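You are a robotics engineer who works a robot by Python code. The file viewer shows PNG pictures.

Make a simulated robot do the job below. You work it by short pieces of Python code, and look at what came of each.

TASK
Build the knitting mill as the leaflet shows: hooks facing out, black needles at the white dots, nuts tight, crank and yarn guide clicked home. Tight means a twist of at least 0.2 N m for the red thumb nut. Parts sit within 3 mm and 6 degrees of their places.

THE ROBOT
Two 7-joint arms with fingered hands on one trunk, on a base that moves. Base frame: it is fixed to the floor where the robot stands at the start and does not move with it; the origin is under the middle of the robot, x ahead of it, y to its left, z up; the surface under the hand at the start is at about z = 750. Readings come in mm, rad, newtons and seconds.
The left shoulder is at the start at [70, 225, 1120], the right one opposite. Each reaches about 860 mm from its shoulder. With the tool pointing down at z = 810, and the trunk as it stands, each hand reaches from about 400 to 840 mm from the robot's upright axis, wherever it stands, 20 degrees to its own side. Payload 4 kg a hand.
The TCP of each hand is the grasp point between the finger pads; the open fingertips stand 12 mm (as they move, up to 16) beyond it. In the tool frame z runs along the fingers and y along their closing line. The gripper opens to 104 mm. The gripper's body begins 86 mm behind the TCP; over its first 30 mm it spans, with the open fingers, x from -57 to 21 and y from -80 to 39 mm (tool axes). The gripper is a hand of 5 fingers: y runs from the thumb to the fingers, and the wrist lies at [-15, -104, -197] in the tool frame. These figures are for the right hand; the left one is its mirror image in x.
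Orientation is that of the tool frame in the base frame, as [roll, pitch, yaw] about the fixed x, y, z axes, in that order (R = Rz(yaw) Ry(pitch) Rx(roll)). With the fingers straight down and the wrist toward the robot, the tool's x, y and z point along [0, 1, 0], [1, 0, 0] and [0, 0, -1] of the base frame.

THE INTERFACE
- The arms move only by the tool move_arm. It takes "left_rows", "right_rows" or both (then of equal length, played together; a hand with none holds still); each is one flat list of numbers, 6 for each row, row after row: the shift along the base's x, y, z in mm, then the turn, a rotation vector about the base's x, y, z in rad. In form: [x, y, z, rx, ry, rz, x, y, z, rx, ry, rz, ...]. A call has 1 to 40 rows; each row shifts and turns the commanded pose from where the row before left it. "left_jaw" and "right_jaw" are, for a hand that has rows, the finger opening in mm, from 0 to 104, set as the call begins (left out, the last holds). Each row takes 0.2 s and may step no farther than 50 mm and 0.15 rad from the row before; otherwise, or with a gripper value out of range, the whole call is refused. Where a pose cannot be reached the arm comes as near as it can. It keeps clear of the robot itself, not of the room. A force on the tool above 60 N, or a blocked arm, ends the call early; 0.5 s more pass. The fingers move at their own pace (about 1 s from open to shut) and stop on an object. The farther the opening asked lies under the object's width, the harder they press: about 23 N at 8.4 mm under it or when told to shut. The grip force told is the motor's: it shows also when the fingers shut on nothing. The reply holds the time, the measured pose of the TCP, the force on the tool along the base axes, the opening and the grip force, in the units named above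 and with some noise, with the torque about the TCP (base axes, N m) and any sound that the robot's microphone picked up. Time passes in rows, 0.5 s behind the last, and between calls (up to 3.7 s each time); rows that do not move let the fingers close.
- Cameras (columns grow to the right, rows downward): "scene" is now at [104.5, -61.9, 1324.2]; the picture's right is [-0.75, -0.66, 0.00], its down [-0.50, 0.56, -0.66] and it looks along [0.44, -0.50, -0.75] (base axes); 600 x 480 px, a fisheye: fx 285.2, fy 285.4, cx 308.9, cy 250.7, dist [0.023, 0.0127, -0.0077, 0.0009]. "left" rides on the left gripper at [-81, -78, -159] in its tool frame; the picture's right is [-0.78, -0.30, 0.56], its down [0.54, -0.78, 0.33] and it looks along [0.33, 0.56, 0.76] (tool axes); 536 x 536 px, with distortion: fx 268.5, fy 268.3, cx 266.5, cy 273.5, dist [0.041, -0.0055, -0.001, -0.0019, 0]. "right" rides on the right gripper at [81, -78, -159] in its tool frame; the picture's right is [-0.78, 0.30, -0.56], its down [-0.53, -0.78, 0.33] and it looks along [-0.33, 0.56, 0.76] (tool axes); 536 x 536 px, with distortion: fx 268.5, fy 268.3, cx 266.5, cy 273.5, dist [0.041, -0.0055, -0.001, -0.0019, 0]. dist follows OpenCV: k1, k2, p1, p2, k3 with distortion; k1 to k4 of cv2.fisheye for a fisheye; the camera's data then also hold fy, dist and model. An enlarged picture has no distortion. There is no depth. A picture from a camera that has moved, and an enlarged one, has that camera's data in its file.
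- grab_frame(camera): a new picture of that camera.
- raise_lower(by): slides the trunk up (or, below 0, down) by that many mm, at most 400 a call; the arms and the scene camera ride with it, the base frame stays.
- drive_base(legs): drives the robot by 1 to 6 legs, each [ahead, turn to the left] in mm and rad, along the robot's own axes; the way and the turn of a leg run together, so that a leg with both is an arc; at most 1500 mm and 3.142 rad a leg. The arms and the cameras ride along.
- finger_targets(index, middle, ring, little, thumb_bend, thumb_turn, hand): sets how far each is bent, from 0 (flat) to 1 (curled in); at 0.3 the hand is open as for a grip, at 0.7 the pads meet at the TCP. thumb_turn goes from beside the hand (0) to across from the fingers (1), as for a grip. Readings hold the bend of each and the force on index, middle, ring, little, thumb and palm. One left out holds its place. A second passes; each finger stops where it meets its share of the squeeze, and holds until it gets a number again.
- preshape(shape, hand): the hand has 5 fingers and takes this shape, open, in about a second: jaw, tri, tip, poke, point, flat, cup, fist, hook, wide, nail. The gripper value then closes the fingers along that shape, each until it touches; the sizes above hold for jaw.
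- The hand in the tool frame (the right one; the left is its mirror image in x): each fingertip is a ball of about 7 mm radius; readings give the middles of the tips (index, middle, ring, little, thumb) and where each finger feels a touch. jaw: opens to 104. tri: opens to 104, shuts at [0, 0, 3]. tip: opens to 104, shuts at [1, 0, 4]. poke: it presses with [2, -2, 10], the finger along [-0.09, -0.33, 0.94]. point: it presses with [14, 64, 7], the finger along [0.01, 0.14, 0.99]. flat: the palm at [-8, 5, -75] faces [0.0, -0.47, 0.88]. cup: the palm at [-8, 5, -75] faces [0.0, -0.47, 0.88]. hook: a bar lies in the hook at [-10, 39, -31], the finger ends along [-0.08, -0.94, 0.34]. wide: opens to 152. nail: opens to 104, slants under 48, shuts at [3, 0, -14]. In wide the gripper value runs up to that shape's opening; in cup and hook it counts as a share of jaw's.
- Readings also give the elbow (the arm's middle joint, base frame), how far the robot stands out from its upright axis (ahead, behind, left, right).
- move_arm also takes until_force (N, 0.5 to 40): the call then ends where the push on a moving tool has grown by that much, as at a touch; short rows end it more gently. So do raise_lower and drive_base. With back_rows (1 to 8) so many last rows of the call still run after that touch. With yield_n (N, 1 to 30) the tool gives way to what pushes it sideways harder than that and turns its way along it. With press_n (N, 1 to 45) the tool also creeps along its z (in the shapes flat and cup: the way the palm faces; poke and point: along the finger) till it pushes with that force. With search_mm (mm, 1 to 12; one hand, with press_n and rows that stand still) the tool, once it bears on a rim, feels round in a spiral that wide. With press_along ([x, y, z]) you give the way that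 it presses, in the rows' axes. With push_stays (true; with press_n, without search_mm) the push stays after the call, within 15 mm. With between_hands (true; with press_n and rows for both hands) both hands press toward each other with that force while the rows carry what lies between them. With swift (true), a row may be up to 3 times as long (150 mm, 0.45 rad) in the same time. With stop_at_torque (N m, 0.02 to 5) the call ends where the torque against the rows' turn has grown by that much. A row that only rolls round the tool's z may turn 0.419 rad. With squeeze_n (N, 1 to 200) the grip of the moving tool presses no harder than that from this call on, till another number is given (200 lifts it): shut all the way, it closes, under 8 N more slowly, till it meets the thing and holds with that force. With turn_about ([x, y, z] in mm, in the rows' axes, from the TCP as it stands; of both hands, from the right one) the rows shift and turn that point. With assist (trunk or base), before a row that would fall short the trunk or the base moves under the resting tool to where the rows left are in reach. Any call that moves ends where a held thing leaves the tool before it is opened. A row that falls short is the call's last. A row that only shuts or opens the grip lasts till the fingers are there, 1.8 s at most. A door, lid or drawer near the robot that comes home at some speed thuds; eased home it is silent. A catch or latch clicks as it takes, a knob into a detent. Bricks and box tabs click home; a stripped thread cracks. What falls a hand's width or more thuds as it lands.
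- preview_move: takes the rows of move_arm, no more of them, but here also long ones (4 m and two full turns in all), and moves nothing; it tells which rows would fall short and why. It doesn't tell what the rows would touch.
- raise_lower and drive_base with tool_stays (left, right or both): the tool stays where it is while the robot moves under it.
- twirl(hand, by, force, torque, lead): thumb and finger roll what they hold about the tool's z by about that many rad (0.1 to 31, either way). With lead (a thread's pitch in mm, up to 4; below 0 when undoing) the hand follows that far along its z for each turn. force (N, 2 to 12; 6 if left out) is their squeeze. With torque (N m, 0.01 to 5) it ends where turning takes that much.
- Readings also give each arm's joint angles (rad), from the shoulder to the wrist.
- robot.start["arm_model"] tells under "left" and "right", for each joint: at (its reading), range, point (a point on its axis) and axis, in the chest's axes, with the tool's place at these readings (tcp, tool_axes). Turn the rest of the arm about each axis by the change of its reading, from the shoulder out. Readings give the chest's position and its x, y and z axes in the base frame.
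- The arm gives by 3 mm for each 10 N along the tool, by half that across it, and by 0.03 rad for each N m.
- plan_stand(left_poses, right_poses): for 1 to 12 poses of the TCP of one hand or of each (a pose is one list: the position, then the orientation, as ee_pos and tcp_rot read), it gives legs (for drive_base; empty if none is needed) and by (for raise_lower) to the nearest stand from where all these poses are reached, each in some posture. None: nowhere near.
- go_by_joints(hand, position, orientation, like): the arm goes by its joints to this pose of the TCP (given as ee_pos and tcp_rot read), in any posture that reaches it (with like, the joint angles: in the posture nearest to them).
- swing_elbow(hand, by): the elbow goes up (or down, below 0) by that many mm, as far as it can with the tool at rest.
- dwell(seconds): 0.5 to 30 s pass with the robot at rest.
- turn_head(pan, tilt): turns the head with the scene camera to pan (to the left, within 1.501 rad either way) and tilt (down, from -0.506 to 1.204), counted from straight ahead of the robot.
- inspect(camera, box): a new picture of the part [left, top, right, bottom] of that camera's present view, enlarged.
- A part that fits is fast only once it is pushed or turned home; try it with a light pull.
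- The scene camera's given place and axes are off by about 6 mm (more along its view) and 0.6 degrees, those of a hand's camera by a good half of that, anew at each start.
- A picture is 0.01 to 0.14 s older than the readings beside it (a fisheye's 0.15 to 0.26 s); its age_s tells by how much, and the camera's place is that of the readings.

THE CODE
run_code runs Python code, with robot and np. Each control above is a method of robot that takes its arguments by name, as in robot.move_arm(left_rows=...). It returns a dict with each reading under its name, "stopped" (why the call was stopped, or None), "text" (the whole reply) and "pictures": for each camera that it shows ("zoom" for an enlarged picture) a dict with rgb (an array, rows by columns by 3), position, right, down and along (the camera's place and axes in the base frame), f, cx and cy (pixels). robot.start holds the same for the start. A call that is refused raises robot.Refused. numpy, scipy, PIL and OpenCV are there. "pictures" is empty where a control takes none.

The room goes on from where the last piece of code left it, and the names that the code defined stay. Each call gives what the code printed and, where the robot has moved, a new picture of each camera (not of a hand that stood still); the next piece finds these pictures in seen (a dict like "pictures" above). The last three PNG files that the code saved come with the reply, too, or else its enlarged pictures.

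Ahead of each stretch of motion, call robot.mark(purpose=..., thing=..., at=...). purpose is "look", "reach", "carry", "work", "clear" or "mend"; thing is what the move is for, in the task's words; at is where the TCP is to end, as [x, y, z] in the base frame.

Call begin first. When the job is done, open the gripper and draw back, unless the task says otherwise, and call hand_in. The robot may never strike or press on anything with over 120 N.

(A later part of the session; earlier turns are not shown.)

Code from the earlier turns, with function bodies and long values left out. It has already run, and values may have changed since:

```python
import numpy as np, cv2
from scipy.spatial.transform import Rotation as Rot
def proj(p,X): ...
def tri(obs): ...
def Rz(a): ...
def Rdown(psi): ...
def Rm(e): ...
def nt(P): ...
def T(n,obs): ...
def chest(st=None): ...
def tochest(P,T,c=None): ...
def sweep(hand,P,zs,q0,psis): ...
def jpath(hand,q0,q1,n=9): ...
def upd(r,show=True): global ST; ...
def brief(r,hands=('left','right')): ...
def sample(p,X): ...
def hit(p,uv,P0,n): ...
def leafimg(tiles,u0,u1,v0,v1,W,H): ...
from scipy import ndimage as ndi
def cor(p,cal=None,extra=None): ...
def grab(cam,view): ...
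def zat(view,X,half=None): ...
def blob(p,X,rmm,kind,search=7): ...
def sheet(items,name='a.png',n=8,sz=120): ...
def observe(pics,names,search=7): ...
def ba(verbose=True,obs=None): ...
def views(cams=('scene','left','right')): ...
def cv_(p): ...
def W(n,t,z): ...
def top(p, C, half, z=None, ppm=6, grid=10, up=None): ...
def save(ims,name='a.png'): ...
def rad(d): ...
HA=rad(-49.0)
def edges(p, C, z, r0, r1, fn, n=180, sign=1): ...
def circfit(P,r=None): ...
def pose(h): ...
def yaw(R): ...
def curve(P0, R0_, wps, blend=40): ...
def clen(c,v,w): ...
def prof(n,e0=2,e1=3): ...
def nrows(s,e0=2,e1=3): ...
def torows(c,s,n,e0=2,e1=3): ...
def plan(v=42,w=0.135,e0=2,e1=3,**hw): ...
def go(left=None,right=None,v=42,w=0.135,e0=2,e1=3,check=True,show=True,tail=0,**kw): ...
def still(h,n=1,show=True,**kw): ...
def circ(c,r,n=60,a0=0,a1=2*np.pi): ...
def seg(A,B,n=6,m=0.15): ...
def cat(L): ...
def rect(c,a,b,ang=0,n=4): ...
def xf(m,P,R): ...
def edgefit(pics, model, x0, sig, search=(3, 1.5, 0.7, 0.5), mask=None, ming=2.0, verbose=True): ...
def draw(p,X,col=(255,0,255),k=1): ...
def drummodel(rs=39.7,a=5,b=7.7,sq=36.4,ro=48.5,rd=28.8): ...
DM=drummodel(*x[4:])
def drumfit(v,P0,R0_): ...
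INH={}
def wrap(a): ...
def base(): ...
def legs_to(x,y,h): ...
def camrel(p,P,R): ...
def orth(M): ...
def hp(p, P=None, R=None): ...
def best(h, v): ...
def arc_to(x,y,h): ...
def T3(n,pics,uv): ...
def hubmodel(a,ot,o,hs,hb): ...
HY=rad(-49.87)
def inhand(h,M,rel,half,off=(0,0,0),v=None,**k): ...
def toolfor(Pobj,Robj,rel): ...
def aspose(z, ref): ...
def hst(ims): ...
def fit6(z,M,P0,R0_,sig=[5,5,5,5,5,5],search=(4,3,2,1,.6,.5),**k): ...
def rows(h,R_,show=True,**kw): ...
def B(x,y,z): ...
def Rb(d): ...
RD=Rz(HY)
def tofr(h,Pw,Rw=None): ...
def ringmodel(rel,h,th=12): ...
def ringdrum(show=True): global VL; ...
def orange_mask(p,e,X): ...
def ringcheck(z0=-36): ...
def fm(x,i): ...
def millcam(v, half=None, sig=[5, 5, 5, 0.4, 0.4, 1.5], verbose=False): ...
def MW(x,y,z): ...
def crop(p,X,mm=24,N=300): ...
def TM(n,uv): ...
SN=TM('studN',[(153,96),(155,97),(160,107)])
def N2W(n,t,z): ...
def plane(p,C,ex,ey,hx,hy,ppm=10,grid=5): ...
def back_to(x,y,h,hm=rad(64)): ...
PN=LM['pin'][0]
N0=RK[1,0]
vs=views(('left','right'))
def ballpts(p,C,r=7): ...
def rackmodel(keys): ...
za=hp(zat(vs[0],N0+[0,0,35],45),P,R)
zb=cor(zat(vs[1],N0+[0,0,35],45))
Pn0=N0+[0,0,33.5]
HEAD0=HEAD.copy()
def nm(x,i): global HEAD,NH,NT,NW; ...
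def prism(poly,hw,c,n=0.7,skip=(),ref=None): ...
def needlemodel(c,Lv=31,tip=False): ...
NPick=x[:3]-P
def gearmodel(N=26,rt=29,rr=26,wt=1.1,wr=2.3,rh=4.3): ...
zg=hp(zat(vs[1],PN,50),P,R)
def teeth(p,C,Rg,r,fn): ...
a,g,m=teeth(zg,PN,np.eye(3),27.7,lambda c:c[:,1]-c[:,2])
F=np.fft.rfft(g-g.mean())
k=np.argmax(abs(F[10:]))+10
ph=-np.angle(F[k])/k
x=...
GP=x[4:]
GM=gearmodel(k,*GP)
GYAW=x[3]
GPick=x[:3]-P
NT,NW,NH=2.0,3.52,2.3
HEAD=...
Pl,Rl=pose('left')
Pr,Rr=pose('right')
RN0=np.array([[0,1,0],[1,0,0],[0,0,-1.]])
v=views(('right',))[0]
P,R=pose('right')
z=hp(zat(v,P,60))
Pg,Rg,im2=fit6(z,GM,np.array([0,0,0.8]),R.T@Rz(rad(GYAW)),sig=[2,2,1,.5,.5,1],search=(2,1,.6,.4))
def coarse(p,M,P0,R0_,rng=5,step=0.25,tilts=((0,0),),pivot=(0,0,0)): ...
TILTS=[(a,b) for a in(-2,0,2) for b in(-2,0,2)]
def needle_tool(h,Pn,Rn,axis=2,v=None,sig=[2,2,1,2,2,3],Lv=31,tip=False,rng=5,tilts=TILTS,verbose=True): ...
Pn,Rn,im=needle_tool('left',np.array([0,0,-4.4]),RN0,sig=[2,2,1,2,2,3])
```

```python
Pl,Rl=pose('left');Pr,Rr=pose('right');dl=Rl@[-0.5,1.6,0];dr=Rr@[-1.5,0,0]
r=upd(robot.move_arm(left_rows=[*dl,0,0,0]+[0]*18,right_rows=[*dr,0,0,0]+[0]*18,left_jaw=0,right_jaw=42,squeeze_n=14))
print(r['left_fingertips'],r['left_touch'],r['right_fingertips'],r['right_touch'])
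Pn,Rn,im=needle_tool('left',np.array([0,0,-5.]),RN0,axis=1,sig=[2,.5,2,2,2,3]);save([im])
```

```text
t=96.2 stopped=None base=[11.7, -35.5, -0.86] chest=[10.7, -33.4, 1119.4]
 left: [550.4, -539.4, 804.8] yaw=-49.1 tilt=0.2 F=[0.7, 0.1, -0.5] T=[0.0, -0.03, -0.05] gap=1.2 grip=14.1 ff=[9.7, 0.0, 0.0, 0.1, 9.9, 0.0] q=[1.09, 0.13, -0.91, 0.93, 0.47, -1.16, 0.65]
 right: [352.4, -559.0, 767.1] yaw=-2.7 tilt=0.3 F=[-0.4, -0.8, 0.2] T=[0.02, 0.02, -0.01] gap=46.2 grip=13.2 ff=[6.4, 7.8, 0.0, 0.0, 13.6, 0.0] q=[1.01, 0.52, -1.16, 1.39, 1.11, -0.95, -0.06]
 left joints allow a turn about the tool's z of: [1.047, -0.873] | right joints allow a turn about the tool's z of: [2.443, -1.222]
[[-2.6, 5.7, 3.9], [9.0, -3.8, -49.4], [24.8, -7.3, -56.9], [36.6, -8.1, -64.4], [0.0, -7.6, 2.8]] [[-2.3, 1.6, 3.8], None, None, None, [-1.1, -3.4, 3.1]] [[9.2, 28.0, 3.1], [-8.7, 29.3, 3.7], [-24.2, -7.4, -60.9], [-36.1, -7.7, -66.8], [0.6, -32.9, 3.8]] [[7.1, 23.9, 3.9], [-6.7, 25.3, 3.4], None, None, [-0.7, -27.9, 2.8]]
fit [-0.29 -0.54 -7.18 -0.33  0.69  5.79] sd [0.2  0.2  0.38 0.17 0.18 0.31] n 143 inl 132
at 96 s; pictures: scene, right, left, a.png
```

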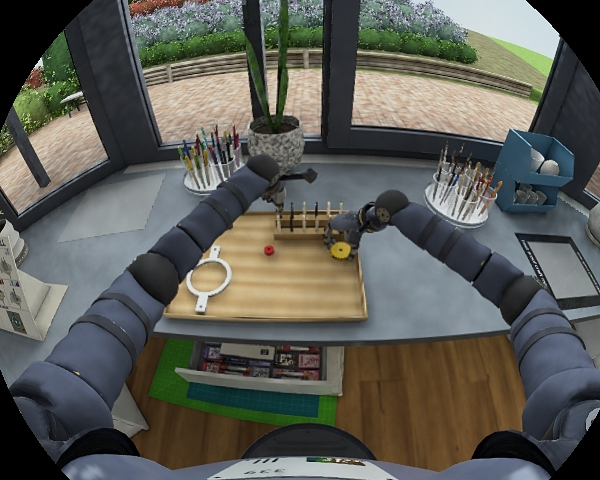

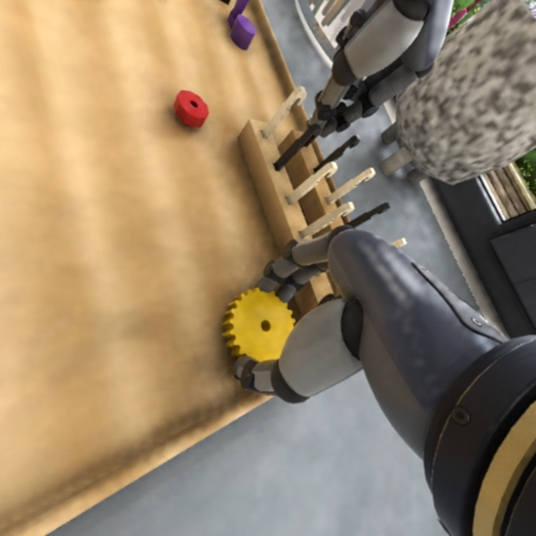

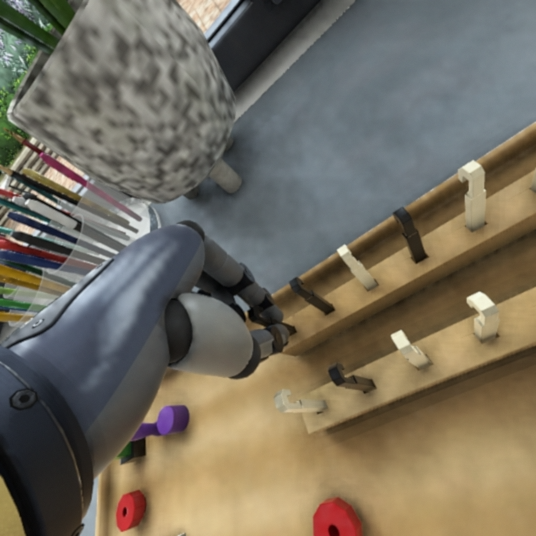

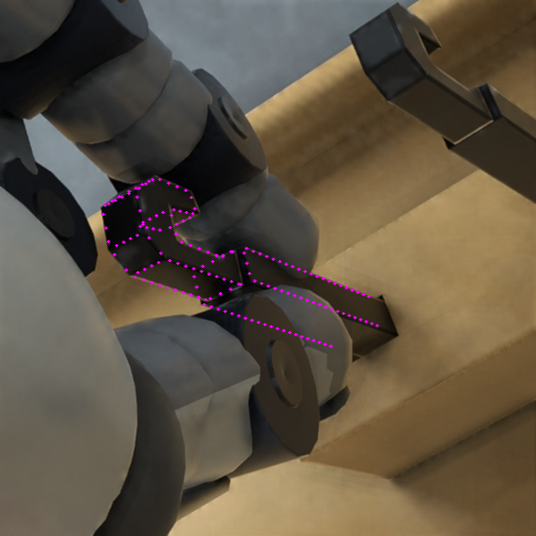

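```python
robot.mark(purpose='carry',thing='yellow gear and black needle',at=B(480,170,950).tolist())
Pl,Rl=pose('left');Pr,Rr=pose('right')
r=go(left=[(Pl+[0,0,40],None)],right=[(Pr+[0,0,40],None)],v=10,e0=2,e1=0,show=False)
Pl,Rl=pose('left');Pr,Rr=pose('right')
r=go(left=[(Pl+[0,0,70],None),(B(480,160,950),Rb(-20))],right=[(Pr+[0,0,80],None),(B(480,-160,950),Rb(30))],v=36,w=0.1,e0=1)
print(r['left_fingertips'],r['left_touch'],r['right_fingertips'],r['right_touch'])
vs=views();P,R=pose('left')
save([zat(vs[1],P+R@[0,0,15],45)['rgb'],zat(vs[0],P+R@[0,0,15],50)['rgb'],zat(vs[2],P+R@[0,0,15],45)['rgb']])
```

```text
t=100.3 stopped=None base=[11.7, -35.5, -0.86] chest=[9.6, -33.7, 1121.2]
 left: [444.4, -289.8, 949.1] yaw=-69.0 tilt=0.2 F=[0.2, -0.8, 0.5] T=[0.0, 0.02, 0.02] gap=0.0 grip=14.2 ff=[13.0, 0.0, 0.1, 0.0, 13.0, 0.1] q=[0.87, 0.74, -0.63, 2.23, 0.91, -1.71, 0.66]
 right: [203.1, -500.1, 949.0] yaw=-19.2 tilt=0.0 F=[-0.4, 0.3, -0.2] T=[-0.01, 0.01, 0.05] gap=45.7 grip=9.5 ff=[4.1, 6.1, 0.0, 0.0, 9.6, 0.0] q=[1.14, 0.95, -0.98, 2.19, 1.13, -1.37, 0.61]
 left joints allow a turn about the tool's z of: [3.665, -2.094] | right joints allow a turn about the tool's z of: [2.269, -3.491]
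[[-2.6, 5.7, 3.9], [8.7, -2.0, -59.3], [25.5, -4.6, -65.5], [37.0, -6.3, -70.4], [-1.3, -7.9, 3.0]] [[-1.1, 2.0, 4.5], None, None, None, [-0.6, -1.3, 3.3]] [[8.0, 29.2, 3.9], [-8.4, 29.4, 4.4], [-24.7, -4.1, -66.4], [-37.1, -6.2, -70.3], [0.6, -32.9, 3.8]] [[7.1, 24.2, 4.2], [-7.1, 25.1, 3.4], None, None, [-0.2, -28.6, 2.8]]
at 100 s; pictures: scene, right, left, a.png
```

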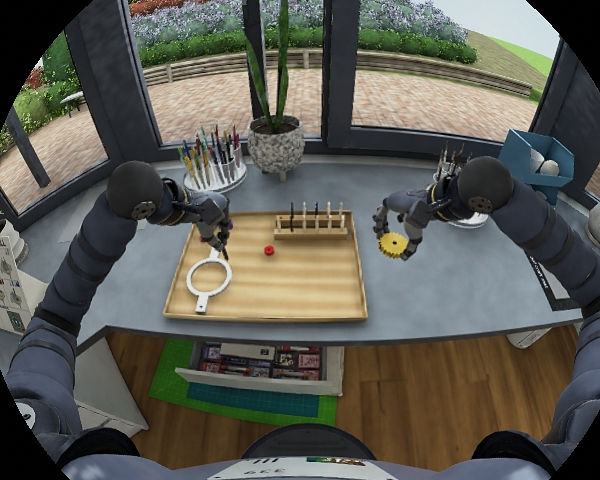

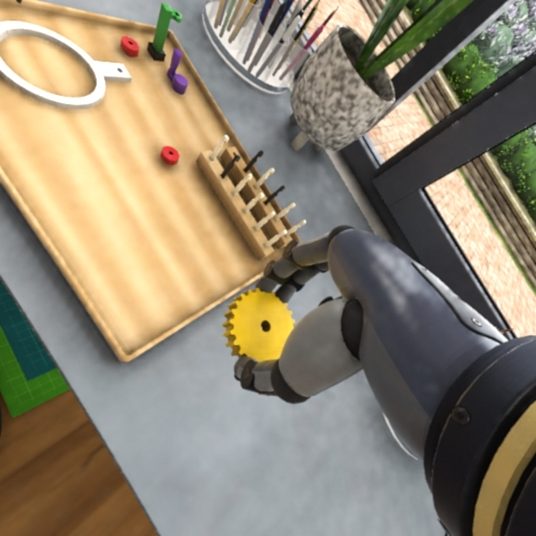

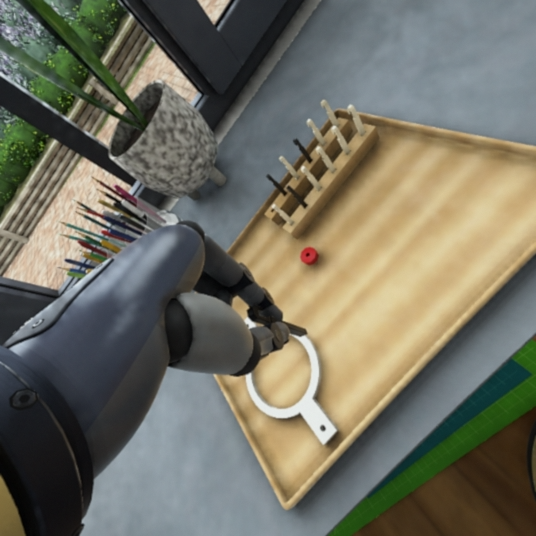

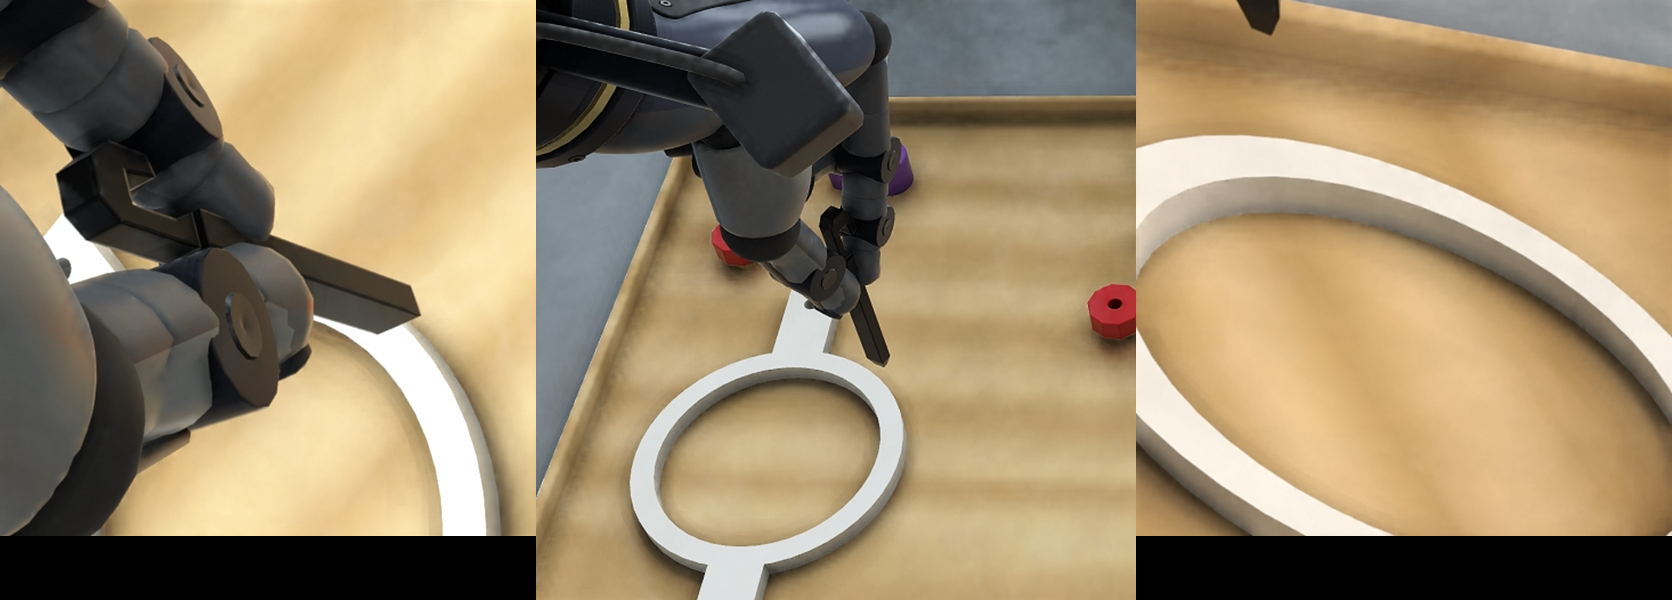

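```python
TIP=np.array([49.0,4.0,0.9,2.2])   # shank length, taper length, foot half thickness, foot half width
def tipmodel(c,T=None):
    Ls,Lt,a,b=TIP if T is None else T;L=[];q=[(1,1),(-1,1),(-1,-1),(1,-1)]
    up=[np.array([x*NT,y*NW,-Ls]) for x,y in q];dn=[np.array([x*a,y*b,-Ls-Lt]) for x,y in q]
    nrm=[np.array([0,1,-.33]),np.array([-1,0,-.28]),np.array([0,-1,-.33]),np.array([1,0,-.28])];nv=[n*[1,1,0] for n in nrm]
    ref=np.array([0,0,-51.]);fr=[n@(c-ref)>2 for n in nrm];fv=[n@(c-ref)>2 for n in nv]
    for i in range(4):
        j=(i+1)%4
        if fr[i] or fr[i-1]: L.append(seg(up[i],dn[i],5,.15))
        if fr[i]: L.append(seg(dn[i],dn[j],4,.2))
        if fr[i] or fv[i]: L.append(seg(up[i],up[j],4,.2))
    return cat(L)
def fullneedle(c,T=None):
    Ls=(TIP if T is None else T)[0];sh=np.array([(-NT,-Ls),(NT,-Ls),(NT,0),(-NT,0)]);sh0=np.array([(-2.2,-49),(2.2,-49),(2.2,0),(-2.2,0)])
    return cat([prism(sh,NW,c,skip=(0,),ref=sh0),prism(HEAD,NH,c,skip=(0,),ref=HEAD0),tipmodel(c,T)])
P,R=pose('left');za=hp(zat(vs[1],P+R@[0,0,15],45));zs_=cor(zat(vs[0],P+R@[0,0,15],50))
def intool(z,P,R):
    o=dict(z);o['position']=R.T@(z['position']-P)
    for k in('right','down','along'): o[k]=R.T@z[k]
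    return o
zb=intool(zs_,P,R)
print('head top',tri([(za,88,155),(zb,831-536,211)]),'foot',tri([(za,404,318),(zb,883-536,362)]))
P1,R1,s=coarse(za,fullneedle(RN0.T@za['position']),np.array([0,-1,-7.]),RN0,4,tilts=[(a,b) for a in range(-8,9,2) for b in range(-8,9,2)],pivot=(0,0,-10));print(P1,R1[:,2]*57.3,s)
def nm(x,i):
    Rn=Rot.from_rotvec(rad(x[3:6])).as_matrix()@R1;c=R1.T@([za,zb][i]['position']-P1)
    return xf(fullneedle(c,x[9:]),x[:3]+(x[6:9] if i else 0),Rn)
P2,R2,s=coarse(zb,fullneedle(R1.T@zb['position']),P1,R1,5);print(P2-P1,s)
x=edgefit([za,zb],nm,np.r_[P1,0,0,0,P2-P1,TIP],np.r_[2,.5,2,3,3,5,2,2,2,3,1.5,.6,.6],search=(2,1.5,1,.6,.4,.3),ming=1)
save([draw(za,nm(x,0)[0],k=1.5),draw(crop(zb,[0,0,15],42,800),nm(x,1)[0])])
Rn=Rot.from_rotvec(rad(x[3:6])).as_matrix()@R1;print(Rn*57.3)
```

```text
head top (array([ -6.47,  -0.51, -32.71]), array([1.07, 1.07])) foot (array([-2.69, -0.09, 46.59]), array([1.19, 1.19]))
[-0.71  0.17 -7.13] [  2.     2.   -57.23] 2.5312547000499173
[-1.04  0.78 -0.33] 2.6644267042302845
fit [-1.   -0.26 -7.73 -1.79  0.59  7.94 -2.12 -0.87 -2.37 50.97  3.57  0.77  1.99] sd [0.17 0.17 0.33 0.12 0.14 0.18 0.45 0.45 0.6  0.27 0.22 0.09 0.12] n 424 inl 263
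[[ -7.93  56.73   1.24]
 [ 56.75   7.92   0.43]
 [  0.26   1.29 -57.28]]
at 100 s; pictures: a.png
```

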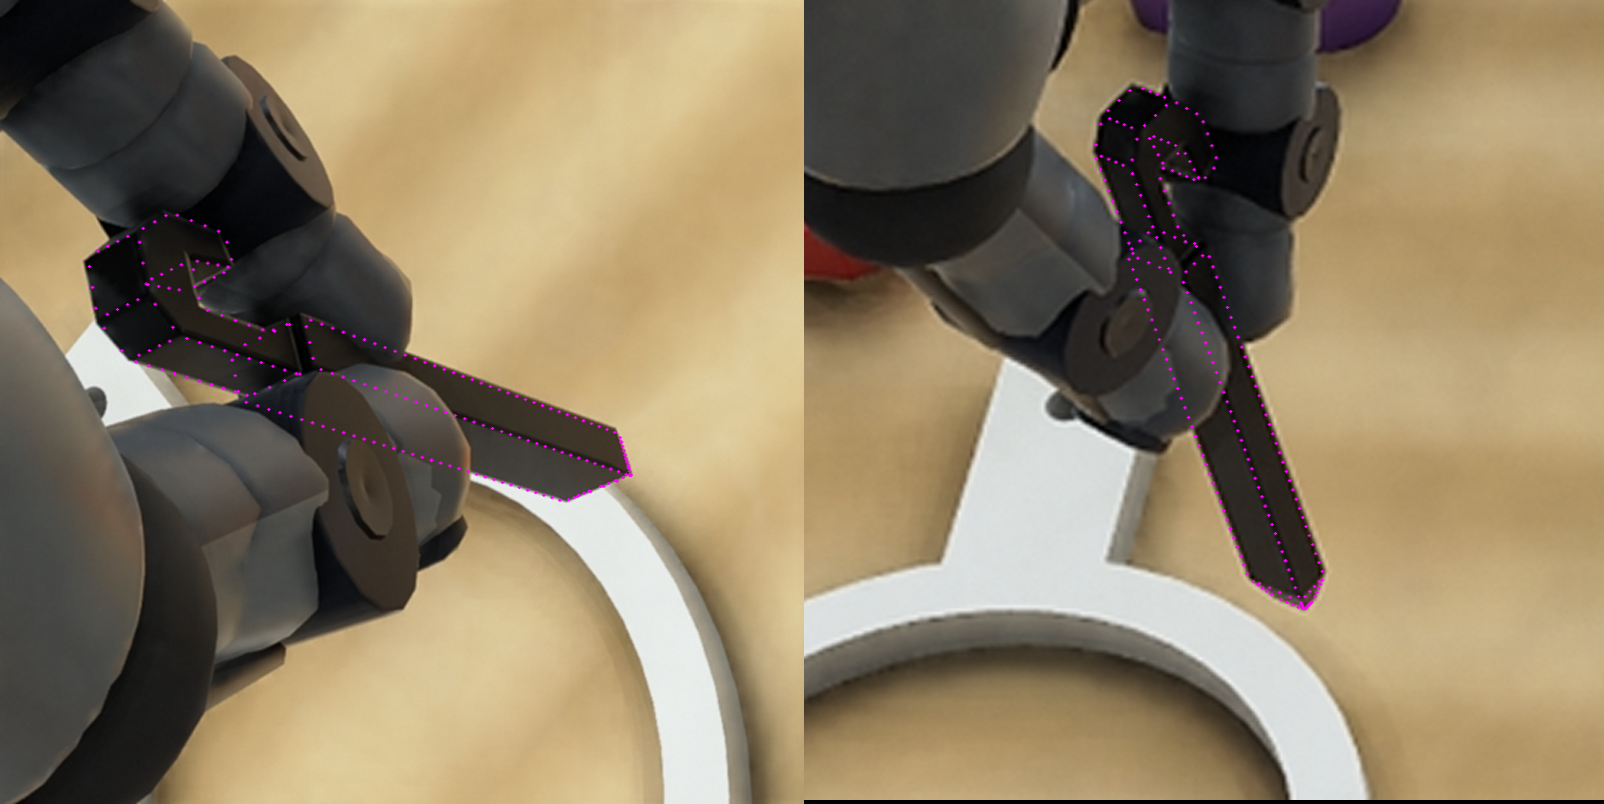

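```python
TIP=np.array([50.5,3.4,0.8,2.0]);INH['left']=(x[:3].copy(),Rn.copy())
def fwd_to(x,y,h,hm=rad(64)):
    b=base();dh=wrap(h-hm);sg=np.sign(dh)
    A=np.array([[np.cos(hm),sg*(np.sin(h)-np.sin(hm))],[np.sin(hm),sg*(np.cos(hm)-np.cos(h))]])
    s,rho=np.linalg.solve(A,np.array([x,y])-b[:2]);return [[0,float(wrap(hm-b[2]))],[float(s),0],[float(rho*abs(dh)),float(dh)]]
L=fwd_to(370,595,rad(13));print(L)
robot.mark(purpose='carry',thing='yellow gear',at=MW(-66,-66,-38).tolist())
r=upd(robot.drive_base(legs=L));print(r['stands out'],r['left_elbow'],r['right_elbow'])
vs=views();mc={v:millcam(v,verbose=True) for v in vs}
def ringphase(mcs):
    out=[]
    for v,f in mcs.items():
        z=f(zat(v,MW(-45,-45,-38)));Rc=np.array([-.3,0,-37.9])
        a0=np.radians(-135);
        a,g,m=teeth(z,Rc,np.eye(3),64.8,lambda c:c[:,0]-c[:,2]);out.append(z)
    return out
zz=ringphase(mc)
save([plane(z,[-46,-46,-37.9],np.array([.7071,-.7071,0]),np.array([.7071,.7071,0]),30,22,ppm=8,grid=5) for z in zz])
```

```text
[[0, 1.974809586568476], [621.7527844307986, 0], [116.03490853092732, -0.8901179185171082]]
t=110.8 stopped=None base=[391.0, 587.6, 0.206] chest=[388.8, 585.5, 1121.2]
 left: [825.4, 840.5, 949.6] yaw=-8.4 tilt=0.1 F=[0.5, -0.1, 0.5] T=[0.02, 0.02, 0.0] gap=0.0 grip=14.3 ff=[13.1, 0.0, 0.1, 0.0, 12.8, 0.1] q=[0.87, 0.75, -0.64, 2.23, 0.92, -1.69, 0.66]
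 right: [893.6, 529.8, 948.6] yaw=41.8 tilt=0.2 F=[0.8, 0.1, 0.1] T=[-0.01, -0.02, -0.04] gap=45.7 grip=10.3 ff=[3.7, 6.2, 0.1, 0.1, 9.7, 0.0] q=[1.14, 0.95, -0.98, 2.19, 1.13, -1.37, 0.61]
[546.0, 270.0, 519.0, 558.0] [561.7, 1073.8, 972.4] [744.2, 167.8, 1046.1]
fit [953.91 737.94 856.19  -0.02   0.12   0.07] sd [0.13 0.04 0.14 0.03 0.03 0.02] n 296 inl 286
fit [955.71 738.61 856.52  -0.17   0.16   0.05] sd [0.06 0.02 0.07 0.03 0.04 0.02] n 296 inl 272
fit [955.45 736.78 855.18  -0.02   0.01  -0.  ] sd [0.06 0.07 0.09 0.03 0.03 0.02] n 296 inl 278
at 111 s; pictures: scene, right, left, a.png
```

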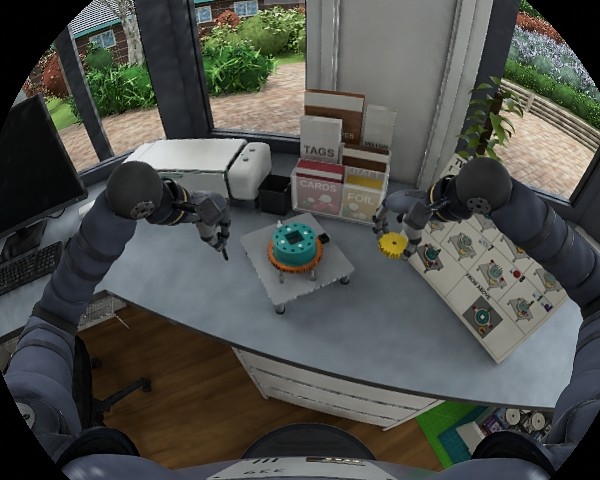

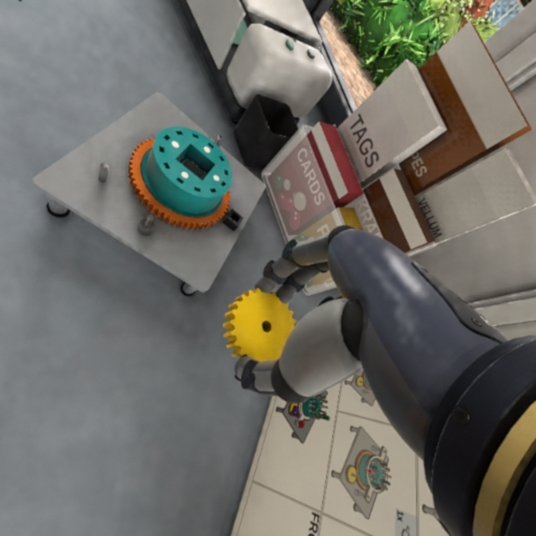

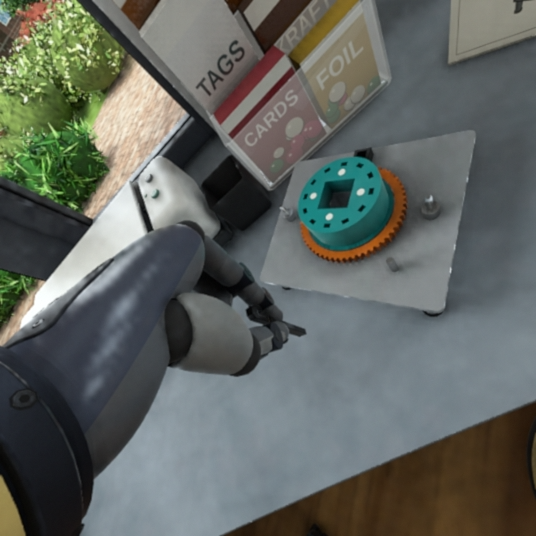

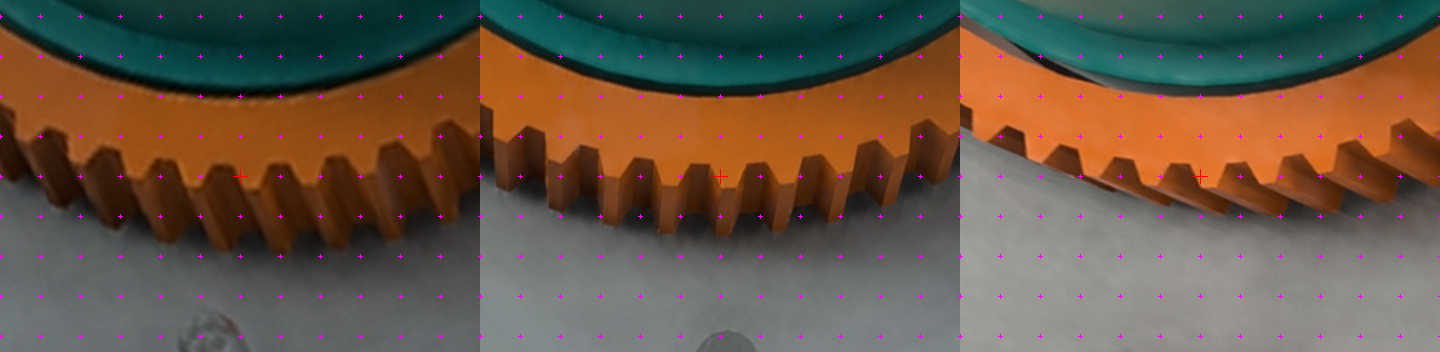

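```python
DC=np.array([954.8,737.4,855.6])
SH=np.array([-66.3,-66.7,-23.5])
P,R=pose('right');z=hp(zat(vs[2],P,60))
INH['right']=fit6(z,GM,np.array([-1,-1,0.8]),Rg,sig=[2,2,2,3,3,5],search=(2,1.5,1,.6,.4))[:2]
print(INH['right'][0],INH['right'][1][:,2]*57.3)
def align(rel,psi,period,phase):
    # level the held part and turn the hand (near heading psi) so that the part's heading is phase modulo period
    R=Rdown(psi);up=R@rel[1][:,2];R=Rot.from_rotvec(np.cross(up,[0,0,1])/max(np.linalg.norm(np.cross(up,[0,0,1])),1e-9)*np.arccos(min(1,up[2]))).as_matrix()@R
    X=R@rel[1][:,0];d=(phase-np.arctan2(X[1],X[0])+period/2)%period-period/2
    return Rz(d)@R
Rt=align(INH['right'],rad(98),rad(15),HY+rad(5.6));Pt=MW(SH[0],SH[1],-6.5)-Rt@INH['right'][0];print(Pt,np.degrees(yaw(Rt)))
r=go(right=[(Pt+[0,0,55],Rt),(Pt,None)],left=[(B(480,225,950),Rb(-30))],v=32,w=0.11)
def millfn(v,half=None,sig=[5,5,5,.4,.4,1.0],c=(0,0,0)):
    half=half or {'s':50,'r':75,'l':75}[v[0]]
    q=cor(zat(v,MW(*c),half));P1,R1,s=coarse(q,DM,DC,RD,5,0.5)
    Pd,Rd,im=fit6(q,DM,P1,RD,sig=sig,search=(2,1,.6,.5),verbose=False)
    def f(z):
        z=cor(z);o=dict(z);o['position']=Rd.T@(z['position']-Pd)
        for k in('right','down','along'): o[k]=Rd.T@z[k]
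        return o
    f.Pd,f.Rd,f.im=Pd,Rd,im
    return f
vs=views();mc={v:millfn(v) for v in vs};print([m.Pd for m in mc.values()])
zz=[mc[v](zat(v,MW(SH[0],SH[1],-15),{'s':50,'l':45,'r':70}[v[0]])) for v in vs]
P,R=pose('right');Pg,Rg_,im=fit6(zz,GM,np.r_[SH[:2],-6.5],RD.T@R@INH['right'][1],sig=[3,3,3,1,1,2],search=(3,2,1,.6,.4))
print('gear - shaft',Pg-SH,'phase',np.degrees(np.arctan2(Rg_[1,0],Rg_[0,0]))%15,Rg_[:,2]*57.3)
save([draw(z,np.vstack([xf(GM,Pg,Rg_)[0],circ(SH,3.9,20)[0],circ([SH[0],SH[1],-50.4],3.9,20)[0]])) for z in zz])
```

```text
fit [-2.11 -1.1  -0.17 -0.21 -0.24 -0.99] sd [0.08 0.08 0.15 0.11 0.1  0.04] n 121 inl 109
[-2.11 -1.1  -0.17] [  0.34  -0.3  -57.3 ]
[858.81 745.85 848.94] 99.1211677055953
t=113.9 stopped=None base=[391.0, 587.6, 0.208] chest=[389.1, 585.2, 1120.8]
 left: [811.3, 906.1, 948.5] yaw=-18.0 tilt=0.2 F=[0.1, -0.2, -0.2] T=[-0.03, -0.01, 0.01] gap=0.0 grip=13.7 ff=[13.0, 0.0, 0.0, 0.0, 12.9, 0.1] q=[0.75, 0.96, -0.47, 2.17, 1.16, -1.5, 0.33]
 right: [856.1, 746.3, 847.5] yaw=99.1 tilt=0.5 F=[0.4, 0.8, 0.3] T=[-0.02, 0.0, 0.02] gap=45.5 grip=9.8 ff=[4.1, 6.2, 0.1, 0.1, 9.5, 0.0] q=[1.12, 0.33, -1.19, 1.6, 1.38, -1.19, -0.39]
 left joints allow a turn about the tool's z of: [3.316, -2.443] | right joints allow a turn about the tool's z of: [2.967, -2.443]
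[array([958.18, 737.03, 852.91]), array([955.46, 737.95, 854.47]), array([956.15, 736.14, 855.15])]
fit [-68.66 -68.31  -7.63  -0.06  -0.37   0.34] sd [0.02 0.01 0.02 0.06 0.06 0.03] n 423 inl 234
gear - shaft [-2.36 -1.61 15.87] phase 5.908721085916824 [-0.38  0.07 57.3 ]
at 114 s; pictures: scene, right, left, a.png
```

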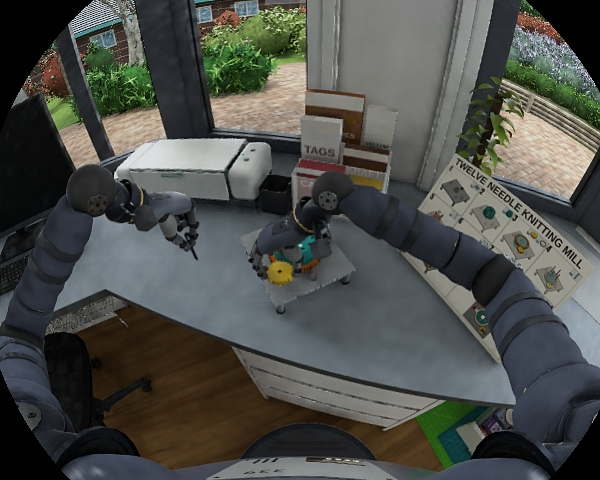

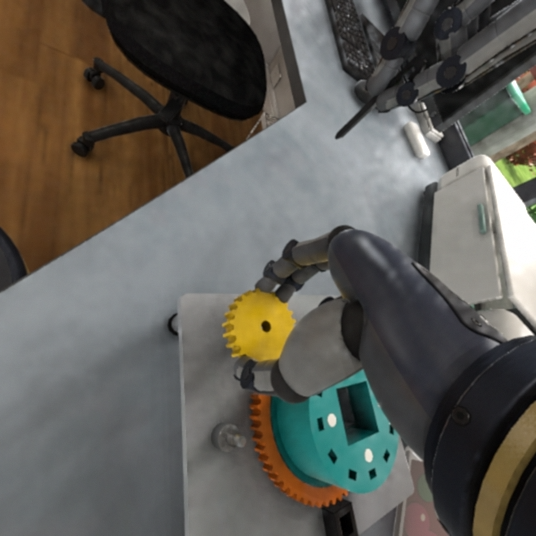

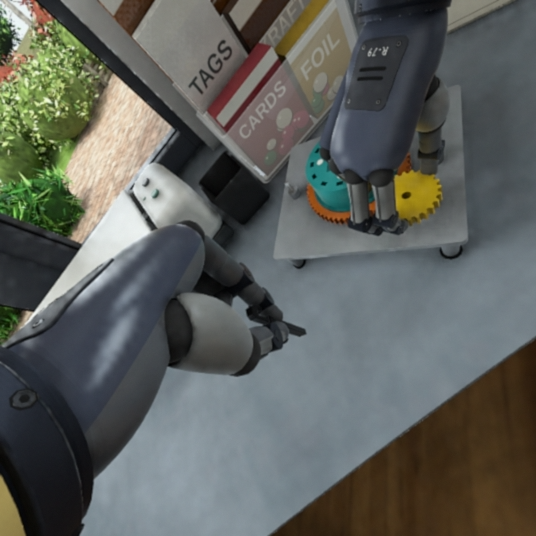

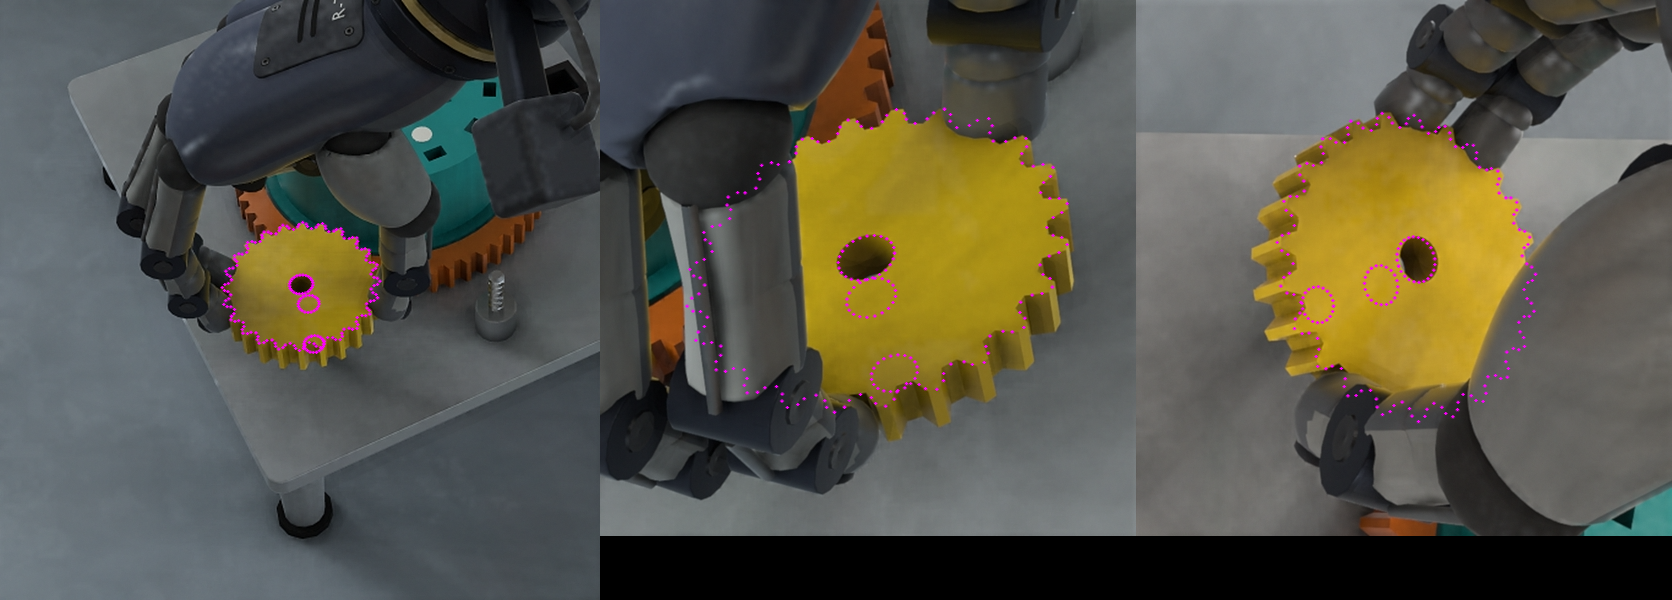

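```python
for z in zz[1:]:
    Pg1,Rg1,im=fit6(z,GM,Pg,Rg_,sig=[3,3,3,.5,.5,1],search=(1.5,1,.6,.4));print(z['cam'],Pg1-SH)
Pg,Rg_,im=fit6(zz[1:],GM,Pg,Rg_,sig=[3,3,3,1,1,2],search=(1.5,1,.6,.4));print(Pg-SH)
zr=mc[vs[2]](zat(vs[2],MW(0,-89,-30),45))
save([mc[vs[1]].im,mc[vs[2]].im,draw(zr,np.vstack([circ(SN,2,12)[0],circ([-.57,-90.06,-38.04],8,30)[0]]))])
```

```text
fit [-69.43 -68.37  -6.33  -0.12   0.69  -0.32] sd [0.16 0.03 0.23 0.1  0.09 0.04] n 135 inl 110
left [-3.13 -1.67 17.17]
fit [-68.57 -67.94  -7.19  -0.34   0.37  -0.35] sd [0.03 0.11 0.17 0.1  0.12 0.04] n 118 inl 102
right [-2.27 -1.24 16.31]
fit [-68.73 -68.21  -7.27   0.01   0.46  -0.38] sd [0.02 0.01 0.02 0.07 0.06 0.03] n 255 inl 170
[-2.43 -1.51 16.23]
at 114 s; pictures: a.png
```

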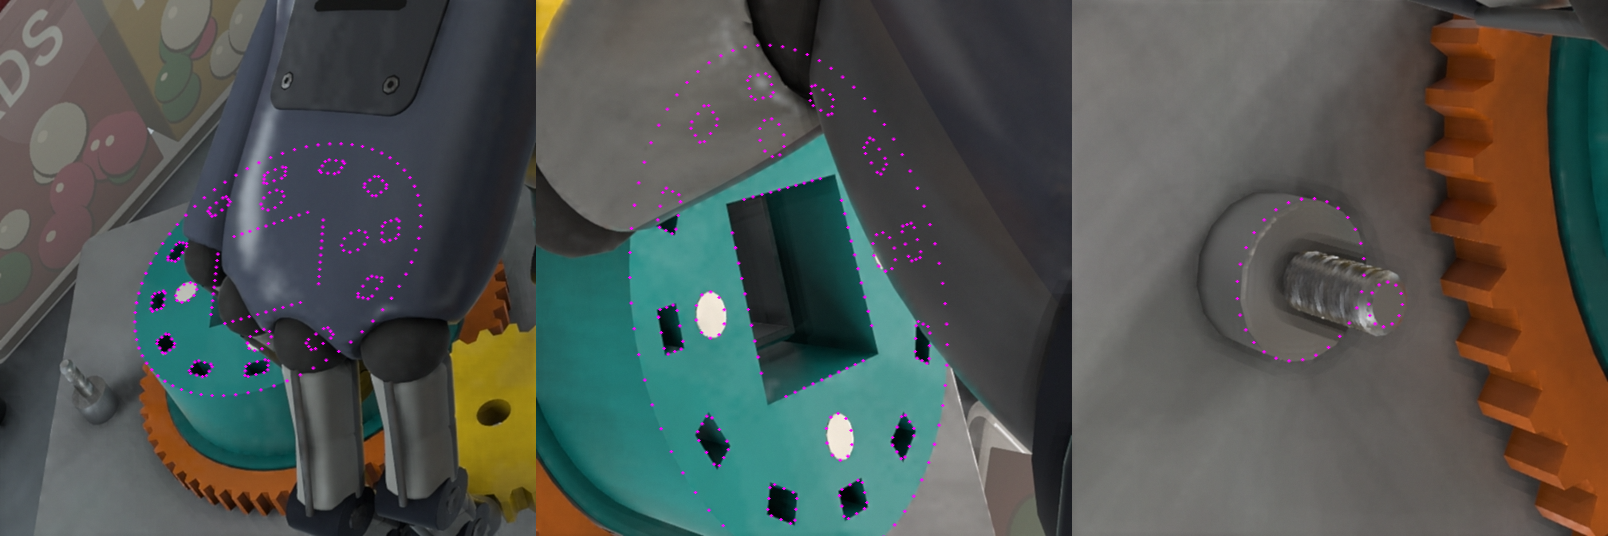

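```python
d=RD@np.array([2.35,1.35,-2.3])
r=rows('right',[d*.5,d*.5])
def gearcheck():
    global Pg,Rg_
    vs=views(('left','right'));mc={v:millfn(v) for v in vs}
    P,R=pose('right');P0=RD.T@(P+R@INH['right'][0]-DC)
    zz=[mc[v](zat(v,MW(*P0),{'s':50,'l':45,'r':70}[v[0]])) for v in vs]
    P1,R1,s=coarse(zz[1],GM,P0,RD.T@R@INH['right'][1],4)
    Pg,Rg_,im=fit6(zz,GM,P1,R1,sig=[3,3,3,1,1,2],search=(2,1.5,1,.6,.4))
    print('gear - shaft',Pg-SH,'phase',np.degrees(np.arctan2(Rg_[1,0],Rg_[0,0]))%15,Rg_[:,2]*57.3);save([im])
gearcheck()
```

```text
t=114.8 stopped=None base=[391.0, 587.6, 0.208] chest=[389.0, 585.3, 1120.8]
 right: [859.4, 746.0, 845.4] yaw=99.1 tilt=0.5 F=[0.1, -1.5, -0.6] T=[-0.01, 0.03, 0.01] gap=45.5 grip=10.4 ff=[4.2, 6.2, 0.0, 0.0, 9.5, 0.0] q=[1.11, 0.33, -1.19, 1.59, 1.39, -1.19, -0.41]
 right joints allow a turn about the tool's z of: [2.967, -2.443]
fit [-66.36 -66.9   -9.74   0.5    0.18  -0.01] sd [0.02 0.02 0.03 0.09 0.07 0.03] n 258 inl 153
gear - shaft [-0.06 -0.2  13.76] phase 5.558878156345429 [ 0.17 -0.48 57.3 ]
at 115 s; pictures: scene, a.png
```

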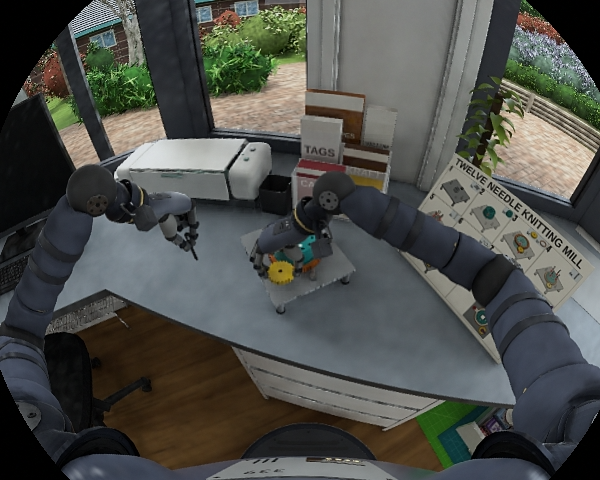

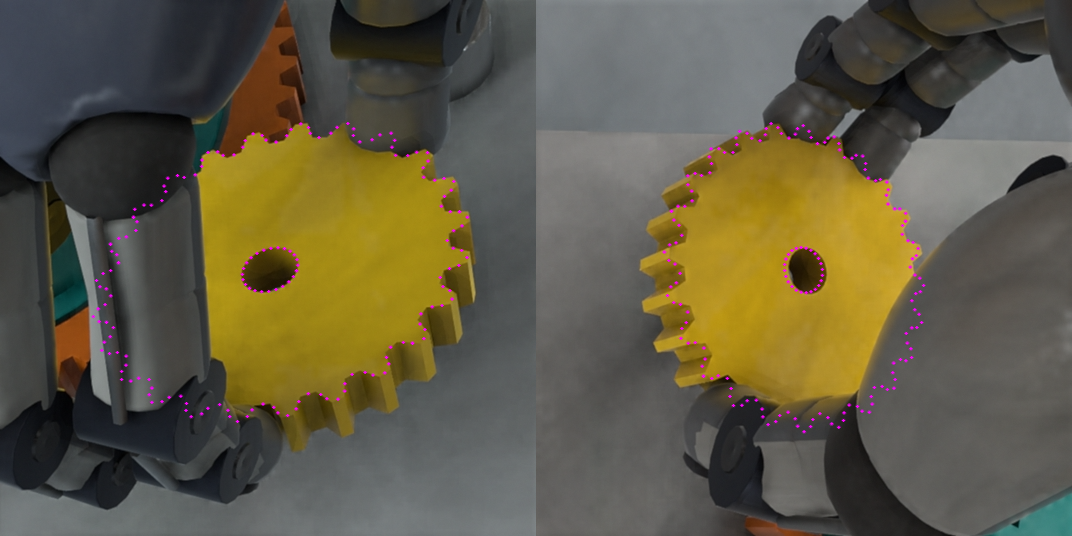

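```python
r=rows('right',[[0,0,-2]]*3+[[0,0,-3.5]]*6+[[0,0,-1.5]]*3,until_force=5)
gearcheck()
```

```text
t=118.0 stopped=stopped in row 12 (right hand): the force on the tool changed by as much as was asked; the commanded pose now lies on the row's line, as far along as the tool got base=[391.0, 587.6, 0.208] chest=[388.8, 585.2, 1120.8]
 right: [859.5, 744.3, 816.7] yaw=99.1 tilt=0.5 F=[-1.8, -0.3, 0.6] T=[-0.02, -0.01, -0.01] gap=45.8 grip=10.6 ff=[4.4, 6.7, 0.1, 0.0, 9.9, 0.0] q=[1.07, 0.33, -1.21, 1.57, 1.36, -1.15, -0.44]
 right joints allow a turn about the tool's z of: [1.92, -2.443] | stopped in row 12 (right hand): the force on the tool changed by as much as was asked; the commanded pose now lies on the row's line, as far along as the tool got
fit [-66.32 -66.43 -37.86   0.12  -0.23  -0.21] sd [0.02 0.01 0.03 0.08 0.06 0.03] n 239 inl 157
gear - shaft [ -0.02   0.27 -14.36] phase 5.357593657016565 [-0.24 -0.11 57.3 ]
at 118 s; pictures: scene, right, a.png
```

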